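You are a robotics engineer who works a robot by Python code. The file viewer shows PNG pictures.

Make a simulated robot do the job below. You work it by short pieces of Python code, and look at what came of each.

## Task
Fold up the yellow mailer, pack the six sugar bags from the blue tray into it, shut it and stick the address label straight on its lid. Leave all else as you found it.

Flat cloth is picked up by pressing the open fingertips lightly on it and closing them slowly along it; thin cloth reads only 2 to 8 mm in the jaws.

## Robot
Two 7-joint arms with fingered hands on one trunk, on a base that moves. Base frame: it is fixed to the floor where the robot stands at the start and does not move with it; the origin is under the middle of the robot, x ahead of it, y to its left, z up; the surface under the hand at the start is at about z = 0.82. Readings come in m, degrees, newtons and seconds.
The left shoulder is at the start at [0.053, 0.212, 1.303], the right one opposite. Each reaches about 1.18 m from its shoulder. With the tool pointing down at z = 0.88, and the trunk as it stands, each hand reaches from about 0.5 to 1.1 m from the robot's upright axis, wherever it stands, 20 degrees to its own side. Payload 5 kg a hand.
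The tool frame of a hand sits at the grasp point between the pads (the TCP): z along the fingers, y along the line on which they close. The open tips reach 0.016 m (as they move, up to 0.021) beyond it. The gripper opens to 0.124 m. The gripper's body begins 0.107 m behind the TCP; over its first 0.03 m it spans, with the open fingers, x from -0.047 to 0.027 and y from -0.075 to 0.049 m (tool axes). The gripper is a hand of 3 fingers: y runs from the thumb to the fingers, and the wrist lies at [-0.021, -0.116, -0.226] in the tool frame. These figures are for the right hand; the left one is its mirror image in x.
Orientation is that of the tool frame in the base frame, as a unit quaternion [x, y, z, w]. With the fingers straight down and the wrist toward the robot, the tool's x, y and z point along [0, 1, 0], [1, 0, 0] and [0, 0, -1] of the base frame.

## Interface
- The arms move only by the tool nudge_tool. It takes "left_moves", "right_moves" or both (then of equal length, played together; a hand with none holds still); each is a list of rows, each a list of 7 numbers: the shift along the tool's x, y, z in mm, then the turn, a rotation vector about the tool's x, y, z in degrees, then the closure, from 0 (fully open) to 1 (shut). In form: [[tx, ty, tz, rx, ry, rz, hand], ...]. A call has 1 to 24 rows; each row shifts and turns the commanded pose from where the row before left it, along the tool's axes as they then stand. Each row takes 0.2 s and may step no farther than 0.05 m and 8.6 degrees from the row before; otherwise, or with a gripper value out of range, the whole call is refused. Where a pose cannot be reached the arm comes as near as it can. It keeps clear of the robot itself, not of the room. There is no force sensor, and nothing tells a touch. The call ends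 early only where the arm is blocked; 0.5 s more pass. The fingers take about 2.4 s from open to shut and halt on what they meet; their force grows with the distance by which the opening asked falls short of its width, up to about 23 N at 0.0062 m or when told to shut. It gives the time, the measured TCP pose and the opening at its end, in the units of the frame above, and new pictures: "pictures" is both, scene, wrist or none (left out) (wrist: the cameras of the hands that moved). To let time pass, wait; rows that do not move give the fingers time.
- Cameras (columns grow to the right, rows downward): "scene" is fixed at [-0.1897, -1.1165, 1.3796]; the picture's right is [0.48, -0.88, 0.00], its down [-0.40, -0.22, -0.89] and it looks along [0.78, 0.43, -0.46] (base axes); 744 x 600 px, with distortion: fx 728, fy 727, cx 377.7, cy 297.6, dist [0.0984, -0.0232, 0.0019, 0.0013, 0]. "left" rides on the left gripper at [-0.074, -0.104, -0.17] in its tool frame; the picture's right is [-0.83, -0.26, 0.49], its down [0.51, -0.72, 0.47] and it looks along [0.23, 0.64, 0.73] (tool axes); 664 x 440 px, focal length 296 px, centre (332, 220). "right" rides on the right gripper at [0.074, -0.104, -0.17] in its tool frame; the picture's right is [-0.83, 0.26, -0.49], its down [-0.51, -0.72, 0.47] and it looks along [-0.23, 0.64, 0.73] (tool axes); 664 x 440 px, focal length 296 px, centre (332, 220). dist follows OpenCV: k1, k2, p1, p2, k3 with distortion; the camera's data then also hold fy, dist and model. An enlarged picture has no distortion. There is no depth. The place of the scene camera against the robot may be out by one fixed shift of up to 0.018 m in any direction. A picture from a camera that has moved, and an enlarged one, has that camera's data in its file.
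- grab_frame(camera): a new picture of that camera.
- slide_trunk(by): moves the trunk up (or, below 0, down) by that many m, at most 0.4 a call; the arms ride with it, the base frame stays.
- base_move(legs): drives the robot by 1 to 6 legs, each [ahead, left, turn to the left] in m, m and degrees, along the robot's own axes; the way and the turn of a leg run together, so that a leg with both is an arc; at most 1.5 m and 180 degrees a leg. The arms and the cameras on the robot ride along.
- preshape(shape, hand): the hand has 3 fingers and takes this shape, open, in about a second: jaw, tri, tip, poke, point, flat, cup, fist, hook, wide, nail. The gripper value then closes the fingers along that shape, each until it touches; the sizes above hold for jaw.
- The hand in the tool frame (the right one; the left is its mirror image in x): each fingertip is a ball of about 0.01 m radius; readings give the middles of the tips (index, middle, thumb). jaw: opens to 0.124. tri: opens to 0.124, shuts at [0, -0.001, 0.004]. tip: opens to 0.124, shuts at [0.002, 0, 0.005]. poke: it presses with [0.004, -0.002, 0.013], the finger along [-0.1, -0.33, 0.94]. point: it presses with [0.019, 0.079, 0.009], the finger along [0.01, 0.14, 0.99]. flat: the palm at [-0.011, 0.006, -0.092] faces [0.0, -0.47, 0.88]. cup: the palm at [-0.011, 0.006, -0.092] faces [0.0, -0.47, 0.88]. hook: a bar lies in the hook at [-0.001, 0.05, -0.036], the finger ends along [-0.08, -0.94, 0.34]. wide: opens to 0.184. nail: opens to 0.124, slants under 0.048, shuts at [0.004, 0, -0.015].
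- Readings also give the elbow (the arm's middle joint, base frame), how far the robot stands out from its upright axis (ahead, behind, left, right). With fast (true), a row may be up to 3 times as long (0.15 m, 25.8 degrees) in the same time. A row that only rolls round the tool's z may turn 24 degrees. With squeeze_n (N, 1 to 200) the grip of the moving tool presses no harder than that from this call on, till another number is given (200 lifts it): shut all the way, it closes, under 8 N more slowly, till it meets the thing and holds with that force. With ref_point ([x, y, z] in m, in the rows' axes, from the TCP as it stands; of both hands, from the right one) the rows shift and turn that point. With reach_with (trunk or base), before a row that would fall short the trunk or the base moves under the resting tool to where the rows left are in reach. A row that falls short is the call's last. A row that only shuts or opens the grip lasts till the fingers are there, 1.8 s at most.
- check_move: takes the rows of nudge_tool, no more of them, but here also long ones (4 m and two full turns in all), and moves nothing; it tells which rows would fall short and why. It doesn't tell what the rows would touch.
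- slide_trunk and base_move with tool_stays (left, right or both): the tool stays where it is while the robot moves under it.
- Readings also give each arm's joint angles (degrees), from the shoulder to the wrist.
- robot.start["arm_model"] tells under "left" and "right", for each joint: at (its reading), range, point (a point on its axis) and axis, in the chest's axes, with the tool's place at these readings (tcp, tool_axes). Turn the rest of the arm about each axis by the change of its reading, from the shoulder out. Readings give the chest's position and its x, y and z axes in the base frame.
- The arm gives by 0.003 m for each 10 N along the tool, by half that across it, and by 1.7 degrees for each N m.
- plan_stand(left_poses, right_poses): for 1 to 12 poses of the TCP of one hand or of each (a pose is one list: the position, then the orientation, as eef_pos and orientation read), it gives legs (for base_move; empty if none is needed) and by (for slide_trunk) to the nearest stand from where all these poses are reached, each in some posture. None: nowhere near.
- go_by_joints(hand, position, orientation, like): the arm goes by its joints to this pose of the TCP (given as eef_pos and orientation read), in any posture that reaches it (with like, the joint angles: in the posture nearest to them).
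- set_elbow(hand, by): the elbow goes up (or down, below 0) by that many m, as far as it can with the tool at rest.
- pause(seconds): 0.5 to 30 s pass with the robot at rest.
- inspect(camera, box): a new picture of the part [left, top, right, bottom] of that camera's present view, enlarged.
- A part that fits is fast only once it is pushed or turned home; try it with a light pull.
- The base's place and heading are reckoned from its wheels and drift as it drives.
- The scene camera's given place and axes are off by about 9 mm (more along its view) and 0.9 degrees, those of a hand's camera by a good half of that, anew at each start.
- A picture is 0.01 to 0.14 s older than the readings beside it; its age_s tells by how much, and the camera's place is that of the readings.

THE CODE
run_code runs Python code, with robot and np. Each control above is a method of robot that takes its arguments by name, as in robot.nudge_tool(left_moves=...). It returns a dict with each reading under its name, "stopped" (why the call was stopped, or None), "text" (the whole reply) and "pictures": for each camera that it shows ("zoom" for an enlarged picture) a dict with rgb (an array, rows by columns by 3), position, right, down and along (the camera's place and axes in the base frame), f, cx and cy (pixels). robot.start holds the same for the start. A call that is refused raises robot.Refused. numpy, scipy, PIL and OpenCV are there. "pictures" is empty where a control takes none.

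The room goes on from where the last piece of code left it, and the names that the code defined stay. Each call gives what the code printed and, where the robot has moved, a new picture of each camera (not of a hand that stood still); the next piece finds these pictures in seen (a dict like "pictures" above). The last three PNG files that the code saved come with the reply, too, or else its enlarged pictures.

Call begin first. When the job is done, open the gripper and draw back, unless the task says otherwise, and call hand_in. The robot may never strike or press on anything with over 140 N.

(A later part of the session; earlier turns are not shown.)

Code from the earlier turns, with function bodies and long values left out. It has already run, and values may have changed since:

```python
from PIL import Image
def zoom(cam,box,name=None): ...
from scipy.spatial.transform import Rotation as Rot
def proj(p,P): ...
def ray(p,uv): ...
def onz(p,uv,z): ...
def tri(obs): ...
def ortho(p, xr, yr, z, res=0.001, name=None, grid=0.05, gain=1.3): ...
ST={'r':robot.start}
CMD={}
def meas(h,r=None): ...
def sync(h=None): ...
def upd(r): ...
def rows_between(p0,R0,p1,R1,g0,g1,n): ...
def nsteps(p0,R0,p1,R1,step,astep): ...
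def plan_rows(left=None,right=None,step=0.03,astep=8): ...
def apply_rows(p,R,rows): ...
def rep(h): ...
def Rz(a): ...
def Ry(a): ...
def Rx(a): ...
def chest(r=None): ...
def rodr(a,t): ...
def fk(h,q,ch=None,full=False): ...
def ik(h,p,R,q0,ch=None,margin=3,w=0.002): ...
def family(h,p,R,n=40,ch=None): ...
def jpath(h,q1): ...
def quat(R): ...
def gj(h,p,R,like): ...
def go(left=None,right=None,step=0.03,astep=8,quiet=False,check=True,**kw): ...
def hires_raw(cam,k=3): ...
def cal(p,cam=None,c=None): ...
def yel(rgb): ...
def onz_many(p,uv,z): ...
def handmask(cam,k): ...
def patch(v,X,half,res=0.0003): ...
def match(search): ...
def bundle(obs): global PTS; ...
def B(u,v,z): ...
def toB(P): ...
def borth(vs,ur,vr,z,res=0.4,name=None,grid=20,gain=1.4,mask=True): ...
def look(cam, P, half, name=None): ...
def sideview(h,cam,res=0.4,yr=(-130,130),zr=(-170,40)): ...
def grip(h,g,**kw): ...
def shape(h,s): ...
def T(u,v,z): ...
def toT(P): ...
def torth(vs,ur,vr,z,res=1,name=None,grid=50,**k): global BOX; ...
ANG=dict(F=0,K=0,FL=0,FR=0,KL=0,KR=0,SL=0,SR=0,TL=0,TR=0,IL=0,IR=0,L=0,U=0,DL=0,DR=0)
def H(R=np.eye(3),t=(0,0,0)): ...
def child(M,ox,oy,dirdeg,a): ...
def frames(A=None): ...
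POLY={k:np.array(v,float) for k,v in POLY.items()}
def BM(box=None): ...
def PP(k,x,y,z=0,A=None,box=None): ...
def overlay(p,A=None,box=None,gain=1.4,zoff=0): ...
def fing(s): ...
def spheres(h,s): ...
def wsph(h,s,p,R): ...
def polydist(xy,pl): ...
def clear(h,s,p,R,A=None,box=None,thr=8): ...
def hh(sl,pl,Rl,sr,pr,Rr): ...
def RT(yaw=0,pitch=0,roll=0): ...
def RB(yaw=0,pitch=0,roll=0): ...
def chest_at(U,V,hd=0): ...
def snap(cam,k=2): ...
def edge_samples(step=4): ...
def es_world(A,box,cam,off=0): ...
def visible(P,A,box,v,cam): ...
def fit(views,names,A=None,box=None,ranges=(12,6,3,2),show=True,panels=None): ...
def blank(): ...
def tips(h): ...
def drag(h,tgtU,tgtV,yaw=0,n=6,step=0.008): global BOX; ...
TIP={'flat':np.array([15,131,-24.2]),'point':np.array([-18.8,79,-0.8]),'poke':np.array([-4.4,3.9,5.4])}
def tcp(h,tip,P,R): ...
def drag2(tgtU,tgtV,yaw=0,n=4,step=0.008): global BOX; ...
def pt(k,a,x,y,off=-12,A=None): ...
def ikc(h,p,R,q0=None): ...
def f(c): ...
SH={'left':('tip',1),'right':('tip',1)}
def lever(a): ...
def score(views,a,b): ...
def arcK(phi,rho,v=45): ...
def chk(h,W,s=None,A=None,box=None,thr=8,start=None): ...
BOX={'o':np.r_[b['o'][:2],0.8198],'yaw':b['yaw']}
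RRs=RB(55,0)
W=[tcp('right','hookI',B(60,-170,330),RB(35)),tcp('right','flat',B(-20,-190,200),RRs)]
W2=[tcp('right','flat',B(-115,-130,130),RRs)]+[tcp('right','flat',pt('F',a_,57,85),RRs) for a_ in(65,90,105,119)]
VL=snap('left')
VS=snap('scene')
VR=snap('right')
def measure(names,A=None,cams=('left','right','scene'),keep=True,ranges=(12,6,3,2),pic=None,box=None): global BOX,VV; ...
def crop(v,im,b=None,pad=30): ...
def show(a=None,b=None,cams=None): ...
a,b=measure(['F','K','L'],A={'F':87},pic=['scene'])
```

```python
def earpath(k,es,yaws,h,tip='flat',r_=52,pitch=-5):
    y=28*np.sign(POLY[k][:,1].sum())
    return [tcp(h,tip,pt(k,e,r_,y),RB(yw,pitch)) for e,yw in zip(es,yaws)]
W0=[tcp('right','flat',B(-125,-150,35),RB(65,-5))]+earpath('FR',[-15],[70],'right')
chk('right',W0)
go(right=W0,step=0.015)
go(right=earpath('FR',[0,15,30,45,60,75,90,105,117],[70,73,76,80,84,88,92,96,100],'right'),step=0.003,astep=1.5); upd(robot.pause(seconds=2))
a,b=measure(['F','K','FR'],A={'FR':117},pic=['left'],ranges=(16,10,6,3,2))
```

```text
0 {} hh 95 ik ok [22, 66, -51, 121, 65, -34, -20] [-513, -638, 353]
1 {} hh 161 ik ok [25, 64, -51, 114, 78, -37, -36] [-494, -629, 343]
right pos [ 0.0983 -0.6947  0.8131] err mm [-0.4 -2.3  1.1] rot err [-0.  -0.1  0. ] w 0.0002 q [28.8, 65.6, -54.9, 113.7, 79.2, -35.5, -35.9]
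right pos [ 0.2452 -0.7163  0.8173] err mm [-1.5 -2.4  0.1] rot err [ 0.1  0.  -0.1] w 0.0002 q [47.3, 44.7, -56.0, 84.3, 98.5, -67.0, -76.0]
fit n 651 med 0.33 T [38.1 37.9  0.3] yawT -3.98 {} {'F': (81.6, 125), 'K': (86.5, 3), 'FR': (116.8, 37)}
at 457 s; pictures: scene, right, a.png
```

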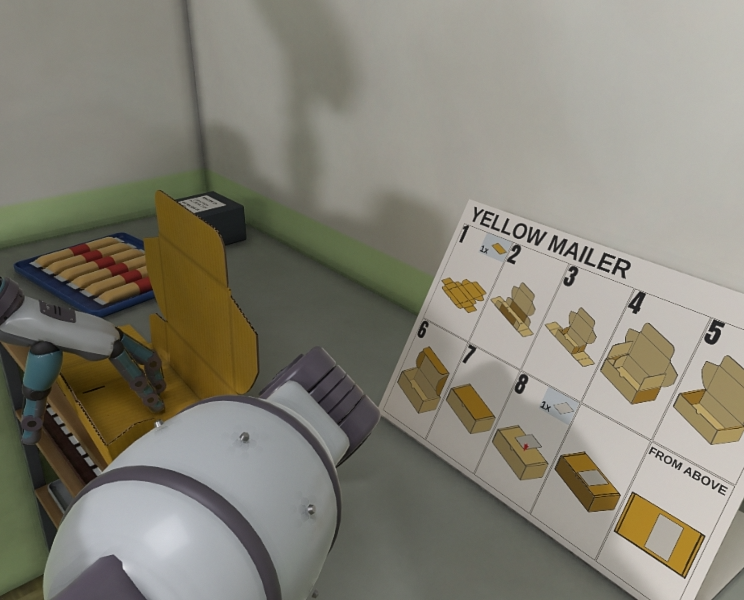

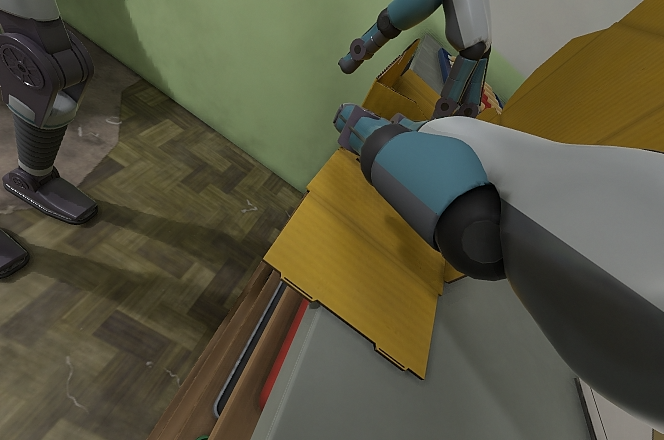

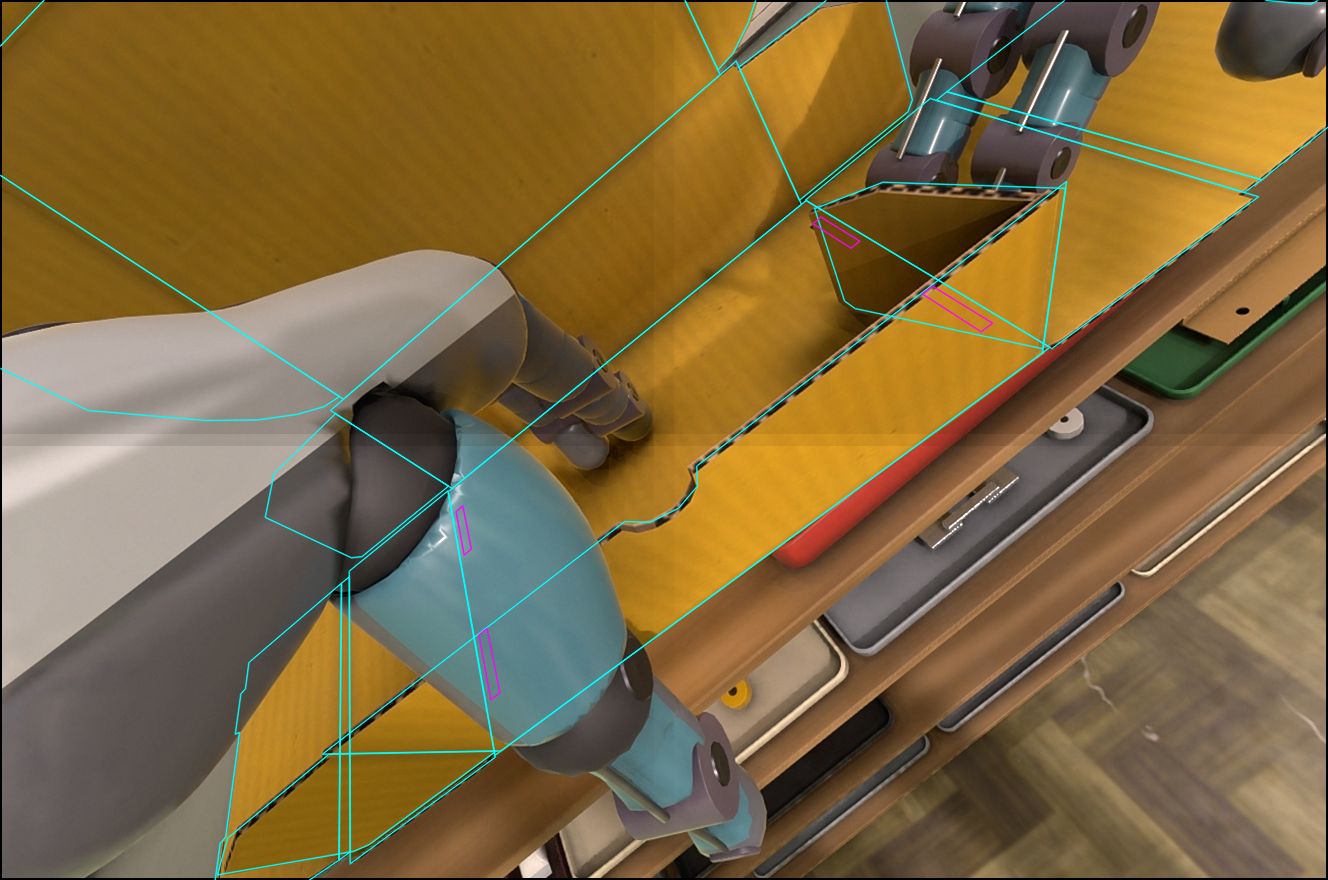

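```python
ANG['F']=86
go(right=earpath('FR',[100,85,70],[98,95,92],'right'),step=0.006); 
go(right=[tcp('right','flat',B(-20,-200,60),RB(92,-5))],step=0.015); upd(robot.pause(seconds=1))
a,b=measure(['F','K','FR'],A={'FR':90},pic=['left'])
TIP['flatI']=np.array([-16,118.7,-29.7])
for tip,yaws,pitch in[('flatI',[105,105,100,90,80,70],-10),('flatI',[95,95,90,85,75,65],-5)]:
    print(tip,yaws)
    for e,Tt in zip([-15,0,30,60,90,117],earpath('KR',[-15,0,30,60,90,117],yaws,'right',tip,52,pitch)):
        print(e,clear('right','flat',*Tt,A={'KR':max(e,0)}),hh('jaw0',*CMD['left'],'flat',*Tt)[0],ikc('right',*Tt))
```

```text
right pos [ 0.2061 -0.7414  0.8178] err mm [ 0.1 -1.7  1. ] rot err [-0.1 -0.2 -0.1] w 0.0002 q [42.2, 51.3, -53.5, 90.6, 98.3, -60.7, -70.7]
right pos [ 0.1875 -0.7963  0.8446] err mm [ 0.8 -1.   0.3] rot err [ 0.  -0.1 -0. ] w 0.0002 q [42.8, 55.6, -51.7, 89.5, 103.3, -63.8, -75.1]
fit n 761 med 0.33 T [38.5 37.5  0.3] yawT -3.94 {} {'F': (81.3, 76), 'K': (86.6, 3), 'FR': (90.2, 61)}
flatI [105, 105, 100, 90, 80, 70]
-15 {} 167.2 ('ok', [63, 24, -55, 34, 104, -84, -106], [-209, -381, 320])
0 {'KR': (0.5, 'index2')} 163.8 ('ok', [61, 27, -55, 40, 104, -83, -104], [-225, -403, 313])
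30 {'KR': (0.5, 'index2')} 152.6 ('ok', [54, 35, -53, 56, 105, -76, -94], [-275, -459, 295])
60 {'KR': (0.5, 'index2')} 136.2 ('ok', [47, 42, -52, 72, 104, -64, -80], [-332, -509, 285])
90 {'KR': (-7.0, 'middle2')} 115.1 ('ok', [42, 46, -53, 84, 99, -52, -66], [-370, -536, 283])
117 {'K': (6.5, 'middle2'), 'KR': (-10.9, 'middle2')} 91.3 ('ok', [38, 48, -52, 93, 87, -44, -48], [-393, -544, 275])
flatI [95, 95, 90, 85, 75, 65]
-15 {} 170.9 ('ok', [57, 34, -55, 54, 101, -73, -88], [-258, -451, 308])
0 {'KR': (0.5, 'index2')} 169.8 ('ok', [56, 36, -55, 58, 101, -73, -87], [-271, -465, 305])
30 {'KR': (0.5, 'index2')} 158.6 ('ok', [51, 41, -54, 70, 100, -66, -78], [-312, -504, 300])
60 {'KR': (0.5, 'index2')} 139.3 ('ok', [47, 45, -54, 80, 98, -60, -69], [-343, -529, 297])
90 {'KR': (-3.8, 'middle2')} 115.9 ('ok', [42, 48, -54, 90, 89, -51, -52], [-376, -549, 293])
117 {'K': (6.6, 'middle2'), 'FR': (6.9, 'thumb3'), 'KR': (-9.6, 'middle2')} 91.3 ('ok', [36, 48, -49, 98, 74, -47, -33], [-402, -544, 269])
at 470 s; pictures: scene, right, a.png
```

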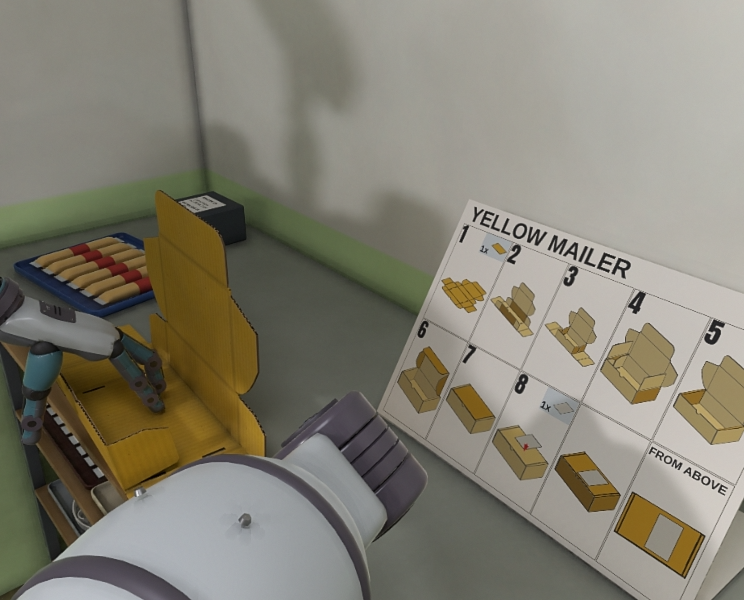

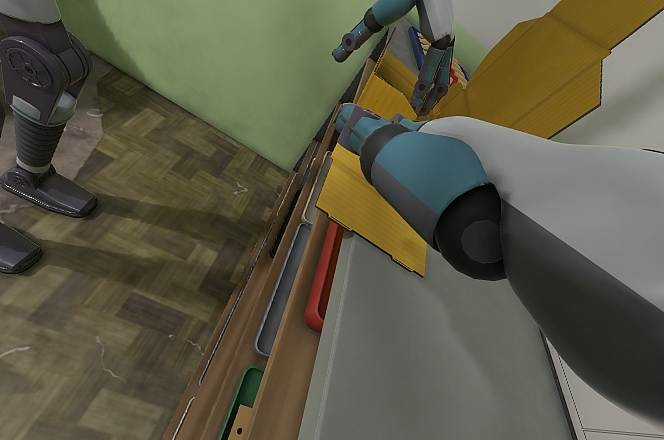

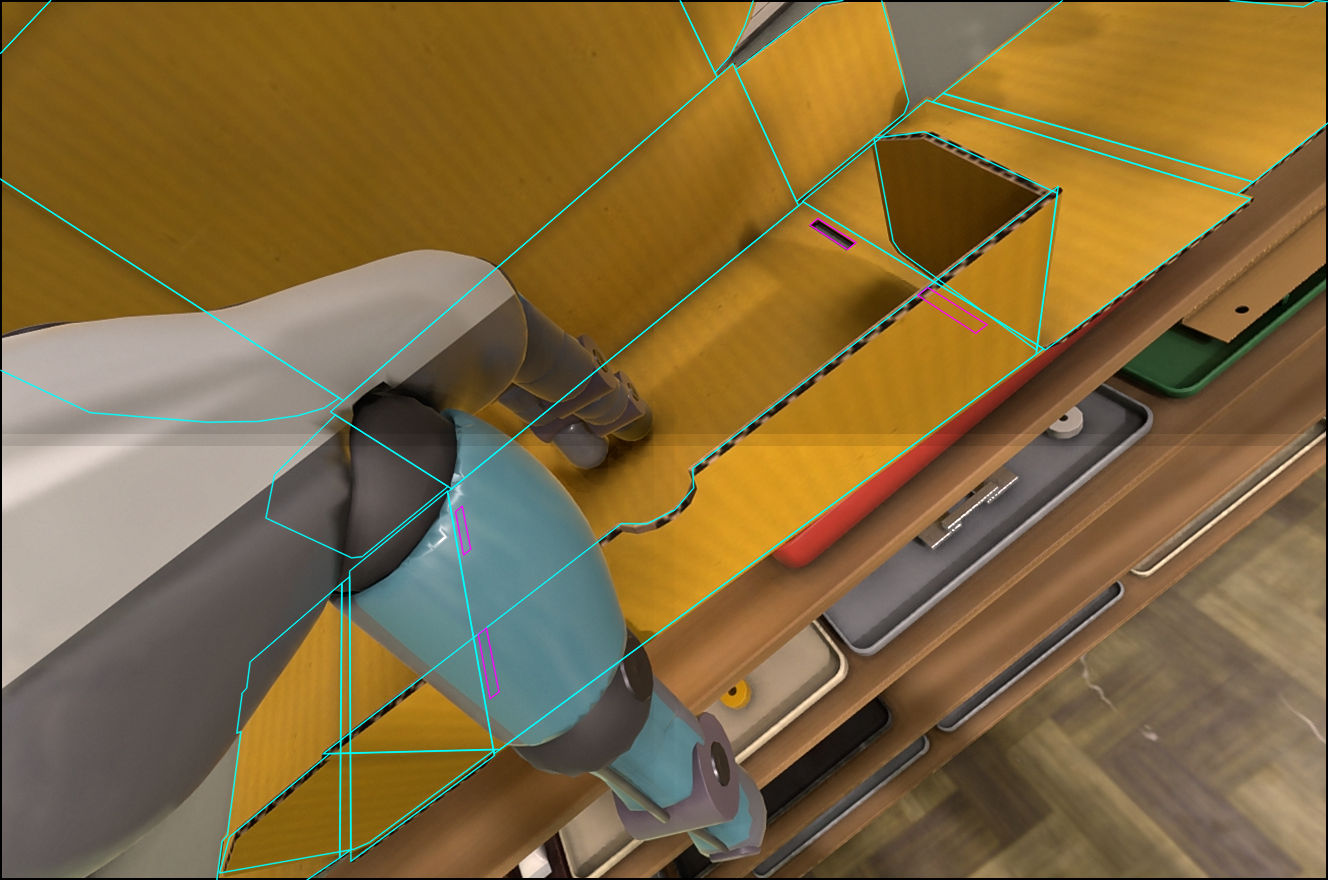

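```python
def pdist(h,s,p,R,k,A):
    C,r,lab=wsph(h,s,p,R); L=(np.linalg.inv(BM()@frames(A)[k])@np.c_[C,np.ones(len(C))].T).T[:,:3]
    d=np.hypot(polydist(L[:,:2],POLY[k]),L[:,2])-r-1.5; return d.min()
def touch(h,s,tip,k,A,x,y,R,gap=0.3,side=-1):
    # slide the hand along the panel normal until it just touches
    for off in np.arange(60,5,-0.5):
        Tt=tcp(h,tip,PP(k,x,y,side*off,A),R)
        if pdist(h,s,*Tt,k,A)<=gap: return Tt
    return Tt
WK=[]
for e,r_,yw in[(0,54,95),(15,54,93),(30,54,90),(45,55,88),(60,58,85),(75,66,82),(90,74,80),(105,76,77),(117,76,75)]:
    A={'KR':e}; Tt=touch('right','flat','flatI','KR',A,r_,28,RB(yw,-5)); WK.append(Tt)
    print(e,np.round(toB(Tt[0]+Tt[1]@(TIP['flatI']*[-1,1,1])/1000)),clear('right','flat',*Tt,A=A),ikc('right',*Tt))
W0=[tcp('right','flatI',B(20,-225,40),RB(95,-5)),tcp('right','flatI',B(98,-225,35),RB(95,-5)),tcp('right','flatI',B(98,-166,30),RB(95,-5))]
chk('right',W0)
```

```text
0 [  83. -166.   29.] {'KR': (-0.0, 'index2')} ('ok', [56, 36, -55, 58, 101, -73, -87], [-271, -466, 306])
15 [  69. -168.   30.] {'KR': (0.0, 'index2')} ('ok', [54, 39, -55, 64, 101, -70, -83], [-292, -486, 302])
30 [  55. -165.   30.] {'KR': (0.0, 'index2')} ('ok', [51, 42, -54, 70, 100, -66, -78], [-314, -506, 300])
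45 [  41. -160.   31.] {'KR': (0.0, 'index2')} ('ok', [49, 44, -54, 75, 99, -64, -74], [-330, -519, 299])
60 [  27. -151.   32.] {'KR': (0.0, 'index2')} ('ok', [47, 46, -54, 80, 98, -60, -69], [-348, -533, 298])
75 [  11. -141.   33.] {'KR': (0.0, 'index2')} ('ok', [44, 48, -54, 86, 95, -56, -63], [-366, -546, 298])
90 [  -2. -131.   34.] {'KR': (-0.2, 'middle2')} ('ok', [43, 49, -54, 90, 92, -53, -58], [-378, -553, 298])
105 [  -8. -117.   34.] {'FR': (-6.3, 'index2'), 'KR': (0.1, 'middle2')} ('ok', [41, 50, -54, 94, 88, -51, -52], [-387, -556, 294])
117 [ -10. -105.   34.] {'FR': (-11.1, 'index2'), 'KR': (0.0, 'middle2')} ('ok', [40, 49, -53, 96, 85, -50, -47], [-390, -553, 289])
0 {} hh 192 ik ok [50, 46, -53, 71, 104, -71, -85] [-336, -535, 313]
1 {} hh 207 ik ok [58, 37, -54, 51, 103, -77, -93] [-266, -471, 318]
2 {} hh 177 ik ok [57, 34, -55, 54, 101, -74, -89] [-258, -452, 309]
at 470 s; pictures: none, as the robot has not moved
```

```python
go(right=W0,step=0.015)
go(right=WK,step=0.003,astep=1.5); upd(robot.pause(seconds=2))
a,b=measure(['F','K','FR','KR'],A={'KR':117,'FR':108},pic=['left'],ranges=(16,10,6,3,2),keep=False)
go(right=[tcp('right','flatI',B(-8,-150,36),RB(78,-5)),tcp('right','flatI',B(-15,-215,60),RB(78,-5))],step=0.008); upd(robot.pause(seconds=1))
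a,b=measure(['F','K','FR','KR'],A={'KR':90,'FR':90},pic=['left','right'])
```

```text
right pos [ 0.3462 -0.8234  0.81  ] err mm [-1.2 -3.1  0.1] rot err [-0.1 -0.1 -0.2] w 0.0002 q [57.2, 34.1, -54.5, 54.3, 100.8, -73.8, -88.4]
right pos [ 0.2401 -0.7049  0.8141] err mm [-0.3 -2.9 -0. ] rot err [ 0.2  0.2 -0.2] w 0.0002 q [41.6, 50.1, -55.6, 95.3, 86.3, -48.3, -46.9]
fit n 701 med 0.35 T [36.9 37.9  0.3] yawT -4.62 {} {'F': (77.4, 64), 'K': (80.7, 17), 'FR': (102.8, 61), 'KR': (117.2, 29)}
right pos [ 0.1932 -0.8045  0.8397] err mm [ 0.9 -3.  -0.2] rot err [-0.1 -0.1  0. ] w 0.0 q [39.8, 57.8, -50.7, 92.8, 99.2, -53.5, -62.2]
fit n 819 med 0.37 T [37.6 38.5  0.3] yawT -4.42 {} {'F': (77.6, 42), 'K': (80.8, 6), 'FR': (82.1, 68), 'KR': (90.4, 93)}
at 511 s; pictures: scene, right, a.png, b.png
```

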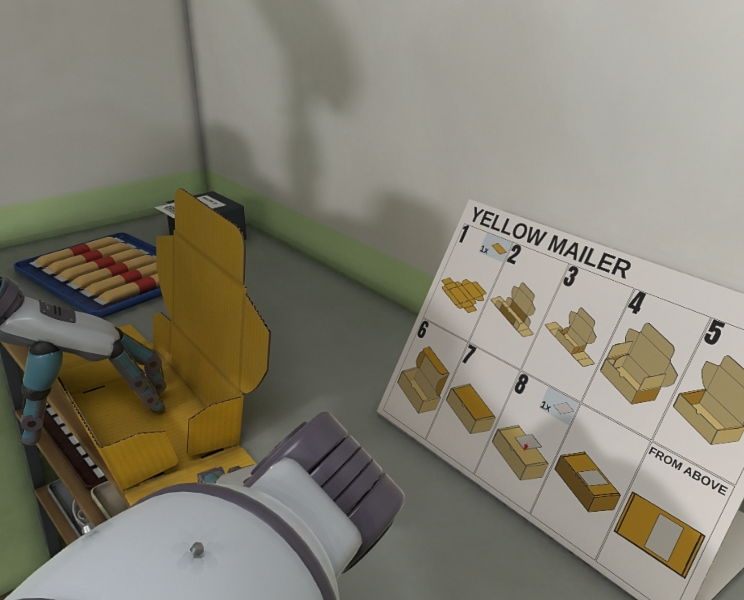

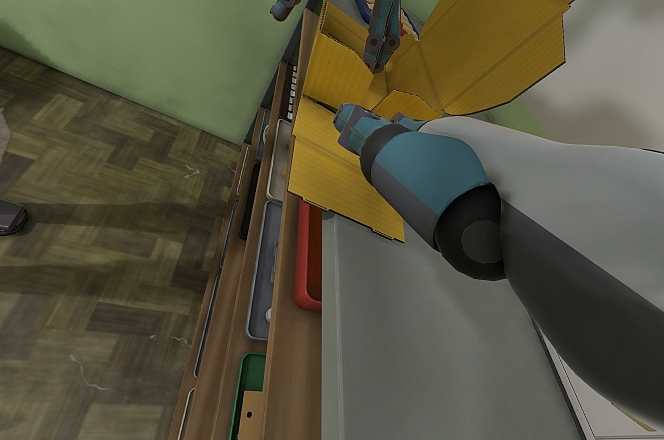

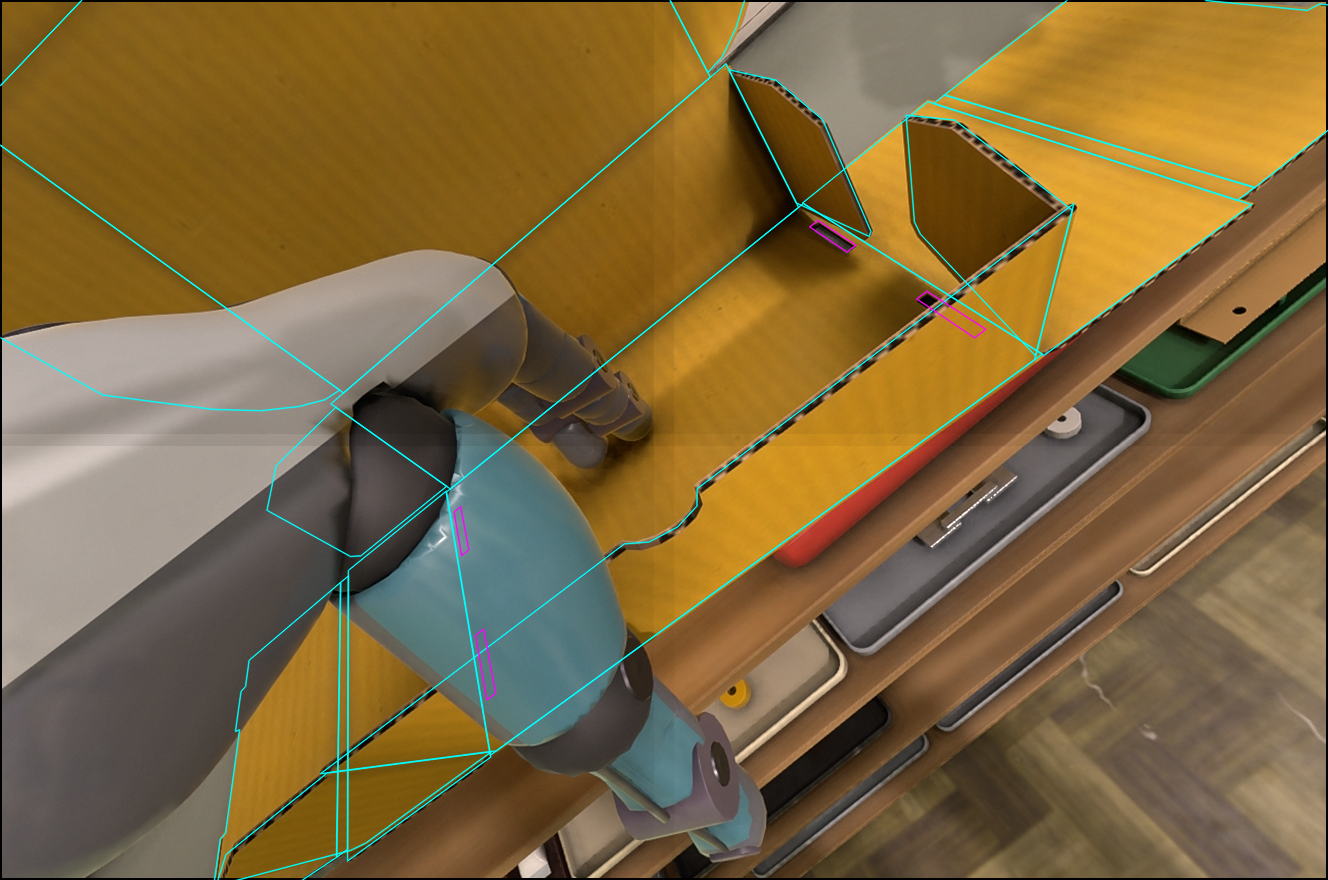

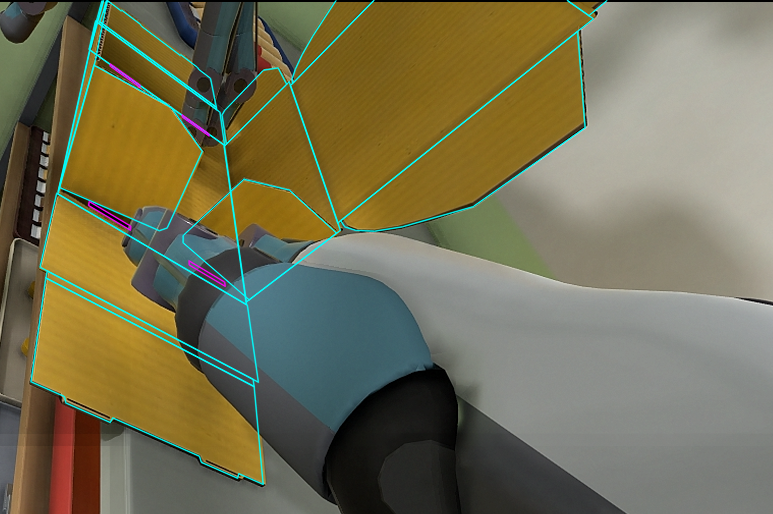

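```python
WF=[touch('right','flat','flat','FR',{'FR':e},50,-26,RB(yw,-5)) for e,yw in[(65,95),(85,95),(105,98),(119,101)]]
for w,e in zip(WF,(65,85,105,119)): print(clear('right','flat',*w,A={'FR':e}))
go(right=WF[:1],step=0.012); go(right=WF[1:],step=0.003,astep=1.5); upd(robot.pause(seconds=2.5))
go(right=[WF[2],WF[1],WF[0]],step=0.005)
W=[tcp('right','flat',B(-30,-175,50),RB(90,-5)),tcp('right','flat',B(-110,-175,55),RB(65,-3)),tcp('right','flat',B(-115,-95,55),RB(55,0))]
chk('right',W); go(right=W,step=0.015)
WW=[touch('right','flat','flat','F',{'F':x},55,90,RB(55,0)) for x in(72,82,92)]
go(right=WW,step=0.003); upd(robot.pause(seconds=2)); 
a,b=measure(['F','K','FR','KR'],A={'F':91,'FR':92},pic=['left'],keep=False)
go(right=[WW[1],WW[0],W[2]],step=0.006); upd(robot.pause(seconds=1))
a,b=measure(['F','K','FR','KR'],A={'F':86,'FR':92},pic=['left'])
```

```text
{'FR': (0.0, 'middle2')}
{'FR': (0.0, 'middle2')}
{'FR': (0.0, 'middle2')}
{'FR': (-0.0, 'middle2')}
right pos [ 0.2011 -0.7416  0.8203] err mm [ 0.  -2.1  0.5] rot err [-0.1 -0.2 -0.1] w 0.0 q [42.9, 51.5, -54.4, 90.4, 99.4, -62.0, -72.9]
right pos [ 0.2426 -0.7118  0.8213] err mm [ 1.  -3.5 -0.4] rot err [-0.3  0.  -0.1] w 0.0 q [47.1, 45.1, -55.9, 85.6, 98.1, -67.3, -75.4]
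right pos [ 0.2002 -0.7425  0.8202] err mm [-0.9 -3.   0.4] rot err [-0.3 -0.  -0. ] w 0.0 q [43.2, 51.6, -54.4, 90.6, 99.4, -62.3, -72.9]
0 {} hh 148 ik ok [41, 56, -53, 94, 100, -59, -70] [-407, -589, 326]
1 {} hh 160 ik ok [20, 68, -45, 121, 69, -38, -22] [-519, -644, 365]
2 {} hh 94 ik ok [17, 55, -42, 129, 42, -55, 5] [-513, -587, 270]
right pos [ 0.0934 -0.5981  0.8511] err mm [ 1.9 -2.7  0.5] rot err [0.  0.  0.1] w 0.0 q [25.0, 59.1, -52.2, 128.5, 41.6, -50.2, 10.4]
right pos [ 0.1263 -0.6095  0.8523] err mm [ 0.9 -2.7 -0.2] rot err [0.1 0.2 0.4] w 0.0 q [28.5, 56.7, -52.4, 124.6, 45.4, -51.1, 7.2]
fit n 837 med 0.39 T [38.  38.   0.3] yawT -4.44 {} {'F': (92.6, 120), 'K': (80.8, 4), 'FR': (93.9, 36), 'KR': (90.9, 70)}
right pos [ 0.0918 -0.5976  0.8509] err mm [ 0.3 -2.2  0.3] rot err [-0.1  0.1  0.1] w 0.0 q [24.7, 59.0, -52.0, 128.5, 41.5, -50.2, 10.3]
fit n 863 med 0.34 T [37.9 37.6  0.3] yawT -4.38 {} {'F': (86.4, 109), 'K': (80.9, 7), 'FR': (94.8, 49), 'KR': (91.0, 70)}
at 554 s; pictures: scene, right, a.png
```

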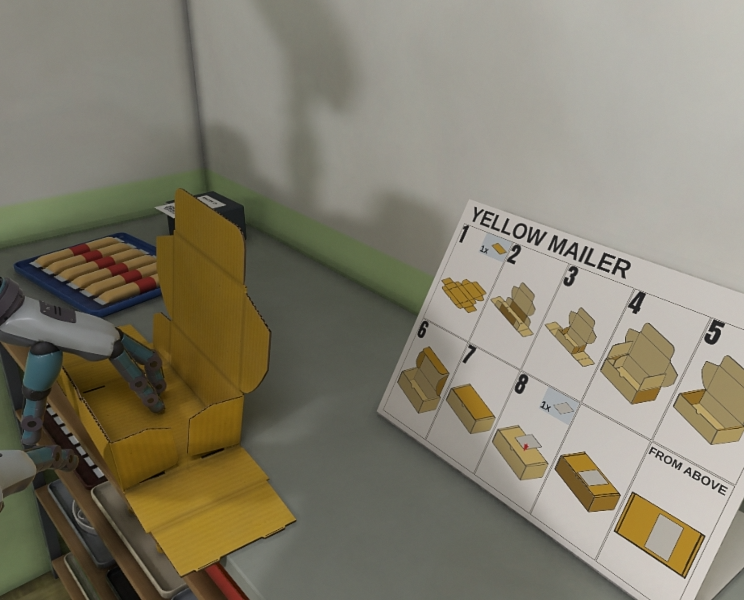

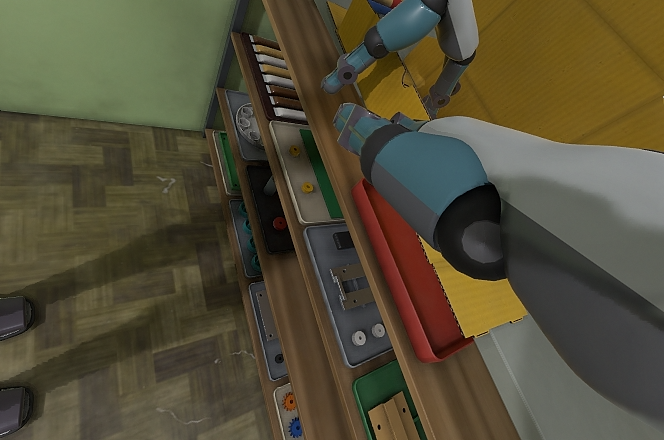

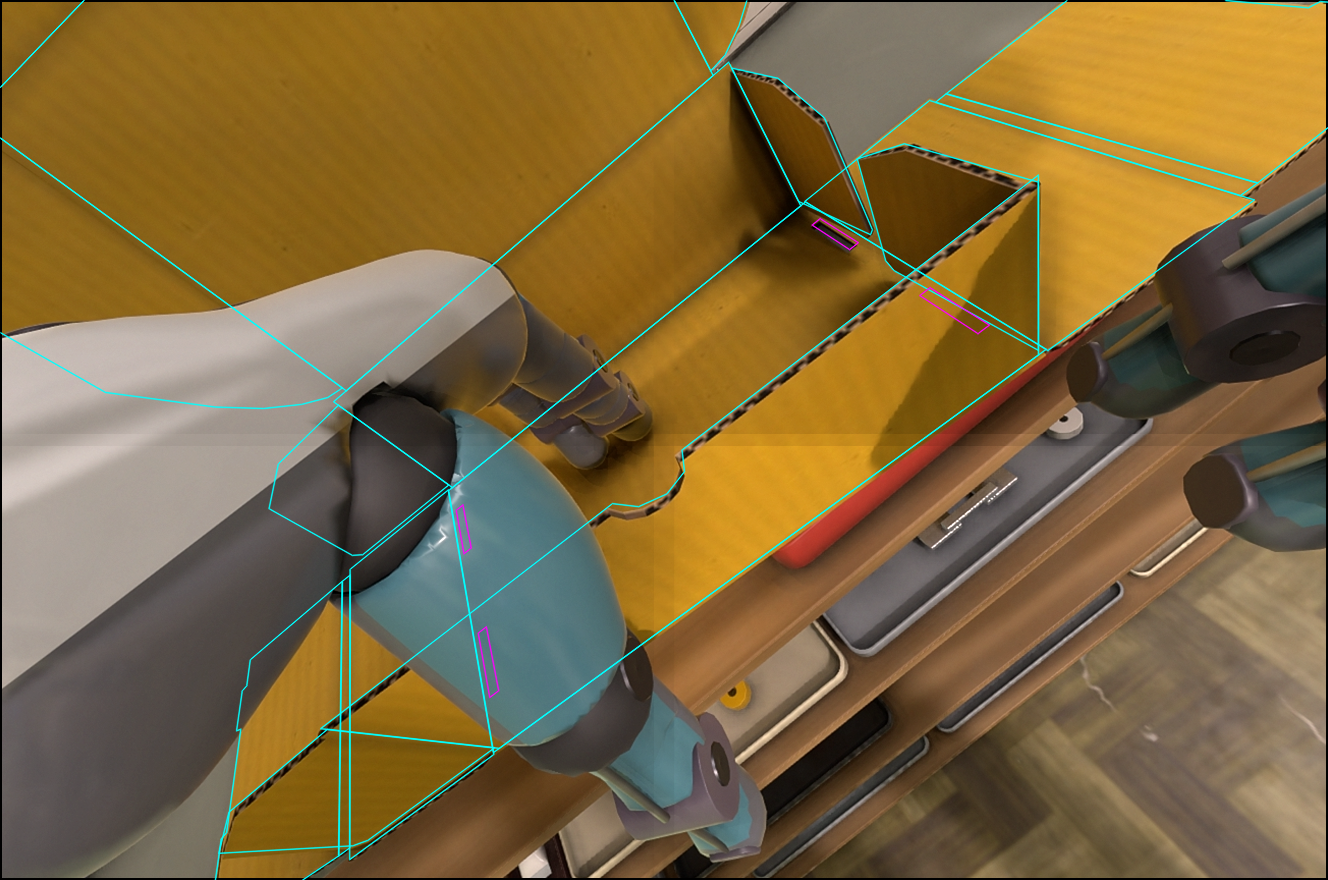

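```python
RS=RB(8,-5)
print(POLY['SR'][:2],toB(PP('SR',60,-55)))
WS=[]
for s_,r_,y_ in[(0,60,-56),(8,60,-56),(20,60,-52),(35,60,-48),(50,60,-45),(65,60,-42),(80,60,-40),(90,60,-40)]:
    A={'SR':s_}; Tt=touch('right','flat','flatI','SR',A,r_,y_,RS); WS.append(Tt)
    print(s_,np.round(toB(Tt[0]+Tt[1]@(TIP['flatI']*[-1,1,1])/1000)),clear('right','flat',*Tt,A=A,thr=10),hh('jaw0',*CMD['left'],'flat',*Tt),ikc('right',*Tt))
W0=[tcp('right','flatI',B(-125,-175,20),RB(35,-3)),tcp('right','flatI',B(-105,-175,-32),RS),tcp('right','flatI',B(-57,-175,-32),RS)]
chk('right',W0)
```

```text
[[  0.  -70.7]
 [ 71.5 -70.7]] [ -55.  -175.3    1.5]
0 [ -56. -175.  -25.] {'SR': (0.0, 'index1'), 'TR': (4.5, 'index1'), 'IR': (-3.8, 'middle1'), 'table': (6.7, 'middle2')} (152.5, 'thumb3', 'thumb3') ('ok', [2, 39, -36, 122, -4, -62, 50], [-598, -493, 170])
8 [ -56. -178.  -16.] {'SR': (0.3, 'index1'), 'TR': (3.9, 'index1'), 'IR': (-0.8, 'middle1'), 'table': (6.9, 'middle2')} (151.3, 'cam0', 'cam0') ('ok', [2, 40, -36, 123, -4, -62, 50], [-596, -498, 174])
20 [ -52. -181.   -3.] {'SR': (0.0, 'index1'), 'TR': (2.1, 'index1'), 'IR': (3.4, 'index1'), 'table': (3.1, 'middle2')} (145.5, 'cam0', 'cam0') ('ok', [3, 40, -36, 124, -2, -64, 50], [-589, -505, 179])
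35 [ -48. -178.   17.] {'SR': (-0.1, 'index1'), 'TR': (0.4, 'index1'), 'IR': (0.6, 'index1'), 'table': (5.4, 'middle2')} (135.2, 'cam0', 'cam0') ('ok', [5, 41, -36, 126, -1, -66, 50], [-577, -509, 183])
50 [ -45. -168.   36.] {'SR': (0.2, 'index1'), 'TR': (-1.2, 'index1'), 'IR': (-1.2, 'index1')} (122.3, 'cam0', 'cam0') ('ok', [7, 41, -37, 127, 0, -69, 51], [-563, -508, 182])
65 [ -42. -153.   50.] {'SR': (-0.2, 'index1'), 'TR': (-1.4, 'index1'), 'IR': (-1.7, 'index1')} (108.0, 'cam0', 'cam0') ('ok', [9, 40, -39, 128, 0, -72, 51], [-549, -500, 178])
80 [ -40. -137.   59.] {'SR': (-0.0, 'index2'), 'TR': (1.1, 'index1'), 'IR': (1.4, 'index1')} (90.7, 'cam0', 'thumb1') ('ok', [11, 38, -40, 128, 0, -75, 51], [-537, -490, 171])
90 [ -40. -127.   62.] {'FR': (5.6, 'index2'), 'SR': (0.0, 'index2'), 'TR': (3.0, 'index2'), 'IR': (4.1, 'index1')} (80.8, 'cam0', 'thumb1') ('ok', [12, 37, -41, 128, -1, -76, 51], [-531, -482, 166])
0 {} hh 106 ik ok [5, 60, -40, 128, 20, -45, 32] [-571, -614, 299]
1 {} hh 157 ik ok [-5, 39, -35, 125, -9, -61, 52] [-640, -495, 174]
2 {'SR': (6.0, 'index1'), 'IR': (1.8, 'middle1'), 'table': (7.6, 'middle2')} hh 153 ik ok [1, 38, -35, 121, -5, -61, 49] [-604, -487, 166]
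at 554 s; pictures: none, as the robot has not moved
```

```python
WS=[touch('right','flat','flatI','SR',{'SR':s_},r_,y_,RS) for s_,r_,y_ in[(0,60,-58),(8,60,-58),(20,58,-57),(35,56,-52),(50,55,-47),(65,54,-43),(78,54,-40),(88,54,-40)]]
W0[2]=tcp('right','flatI',B(-59,-175,-32),RS)
go(right=W0[:2],step=0.015); go(right=W0[2:],step=0.008)
go(right=WS[:5],step=0.003); upd(robot.pause(seconds=0.5))
a,b=measure(['F','K','FR','KR','SR','IR'],A={'SR':50},pic=['left','right'],keep=False)
```

```text
right pos [ 0.0711 -0.6043  0.7459] err mm [-1.2 -2.7 -2. ] rot err [0.  0.2 0.2] w 0.0 q [-3.1, 40.9, -37.5, 124.8, -9.0, -61.2, 53.8]
right pos [ 0.1122 -0.6253  0.7483] err mm [-1.2 -3.1  0.4] rot err [-0.1  0.3  0.3] w 0.0 q [2.3, 40.0, -37.6, 120.9, -4.6, -60.9, 51.5]
right pos [ 0.1276 -0.6234  0.8089] err mm [-0.5 -3.9 -1.7] rot err [-0.2  0.3  0.1] w 0.1189 q [5.9, 40.5, -36.5, 126.9, -0.1, -68.8, 49.4]
fit n 780 med 0.35 T [43.9 36.1  0.3] yawT -0.6 {} {'F': (85.9, 126), 'K': (80.9, 26), 'FR': (93.4, 36), 'KR': (90.9, 61), 'SR': (47.5, 65), 'IR': (1.4, 118)}
at 574 s; pictures: scene, right, a.png, b.png
```

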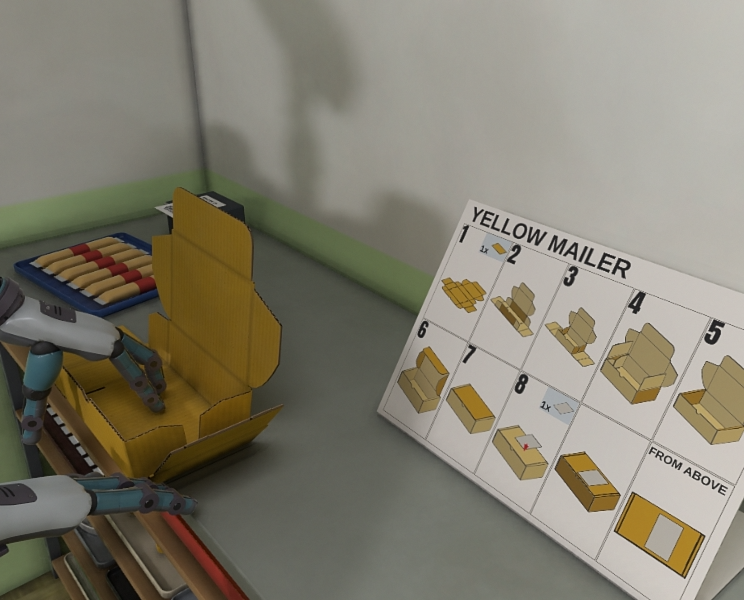

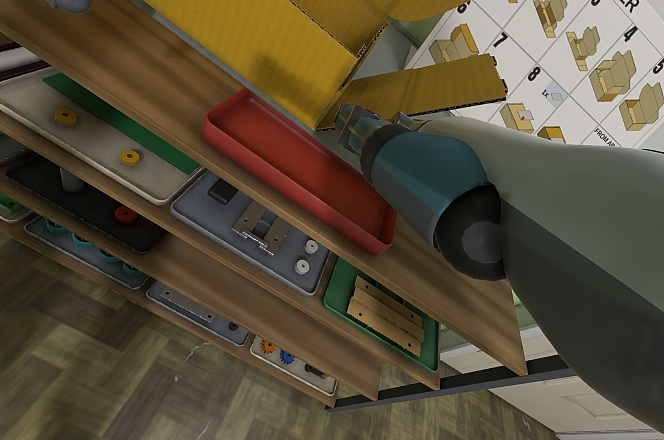

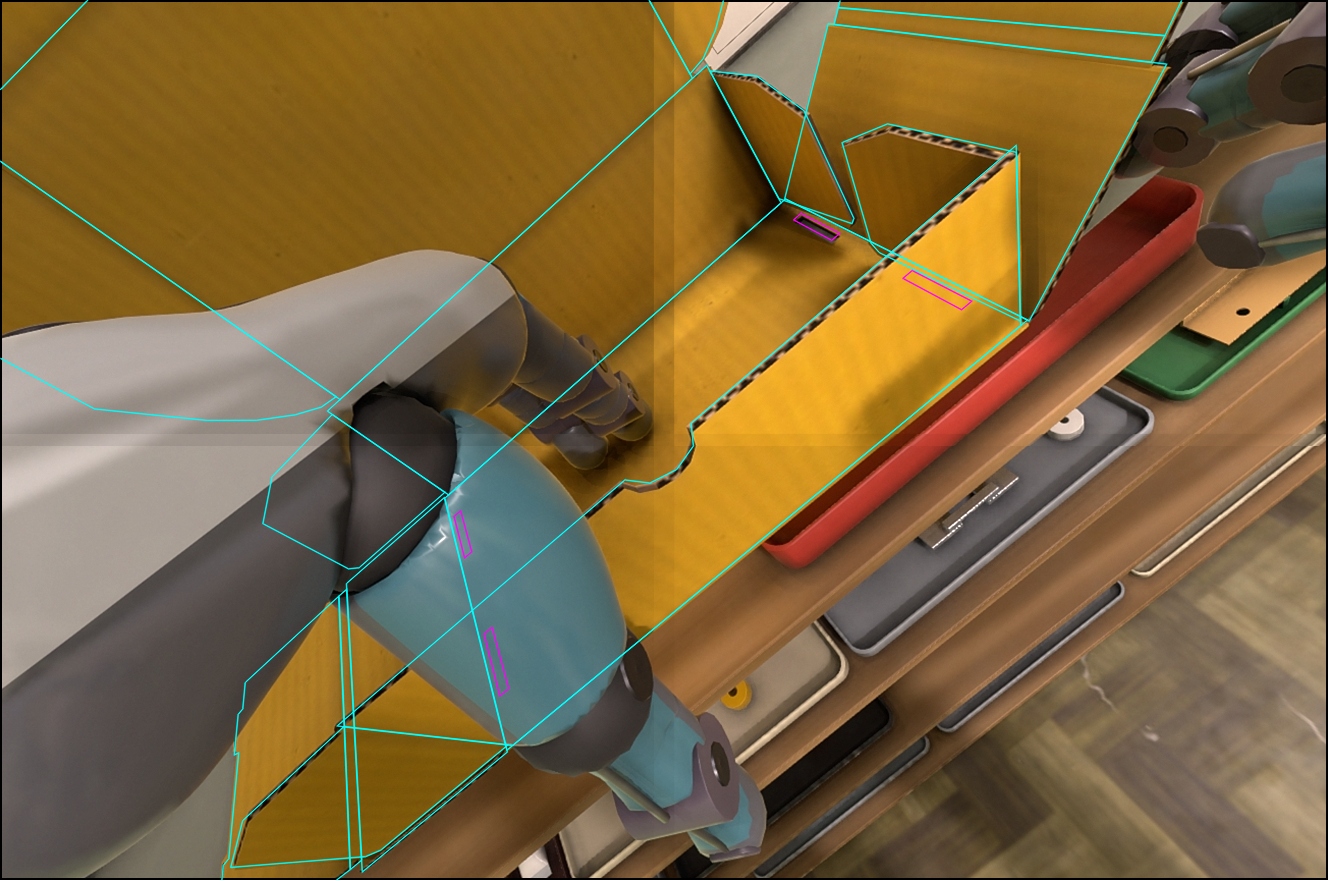

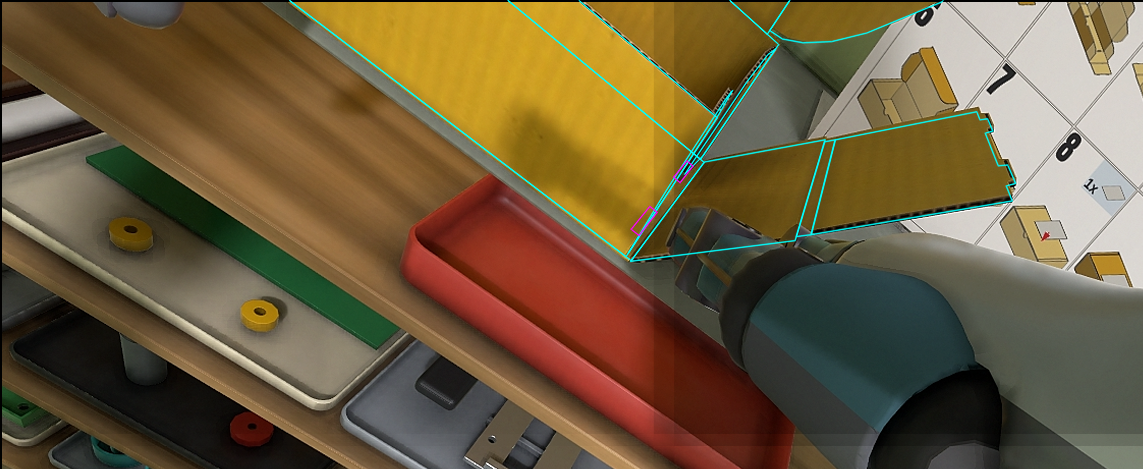

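```python
BOX=b; ANG.update(a)
RS=RB(6,-5)
WS=[touch('right','flat','flatI','SR',{'SR':s_},r_,y_,RS) for s_,r_,y_ in[(56,55,-45),(66,54,-42),(78,54,-38),(88,54,-36)]]
go(right=WS,step=0.003); upd(robot.pause(seconds=2))
a,b=measure(['F','K','FR','KR','SR','IR'],A={'SR':87},pic=['left','right','scene'])
```

```text
right pos [ 0.166  -0.6068  0.8331] err mm [ 0.2 -2.7 -1.8] rot err [ 0.1  0.3 -0.2] w 0.119 q [11.6, 37.2, -38.2, 125.9, 2.5, -72.6, 46.7]
fit n 578 med 0.35 T [48.3 35.7  0.3] yawT 4.14 {} {'F': (85.9, 85), 'K': (80.6, 12), 'FR': (93.2, 29), 'KR': (90.6, 39), 'SR': (94.0, 66), 'IR': (-9.8, 62)}
at 589 s; pictures: scene, right, a.png, b.png, c.png
```

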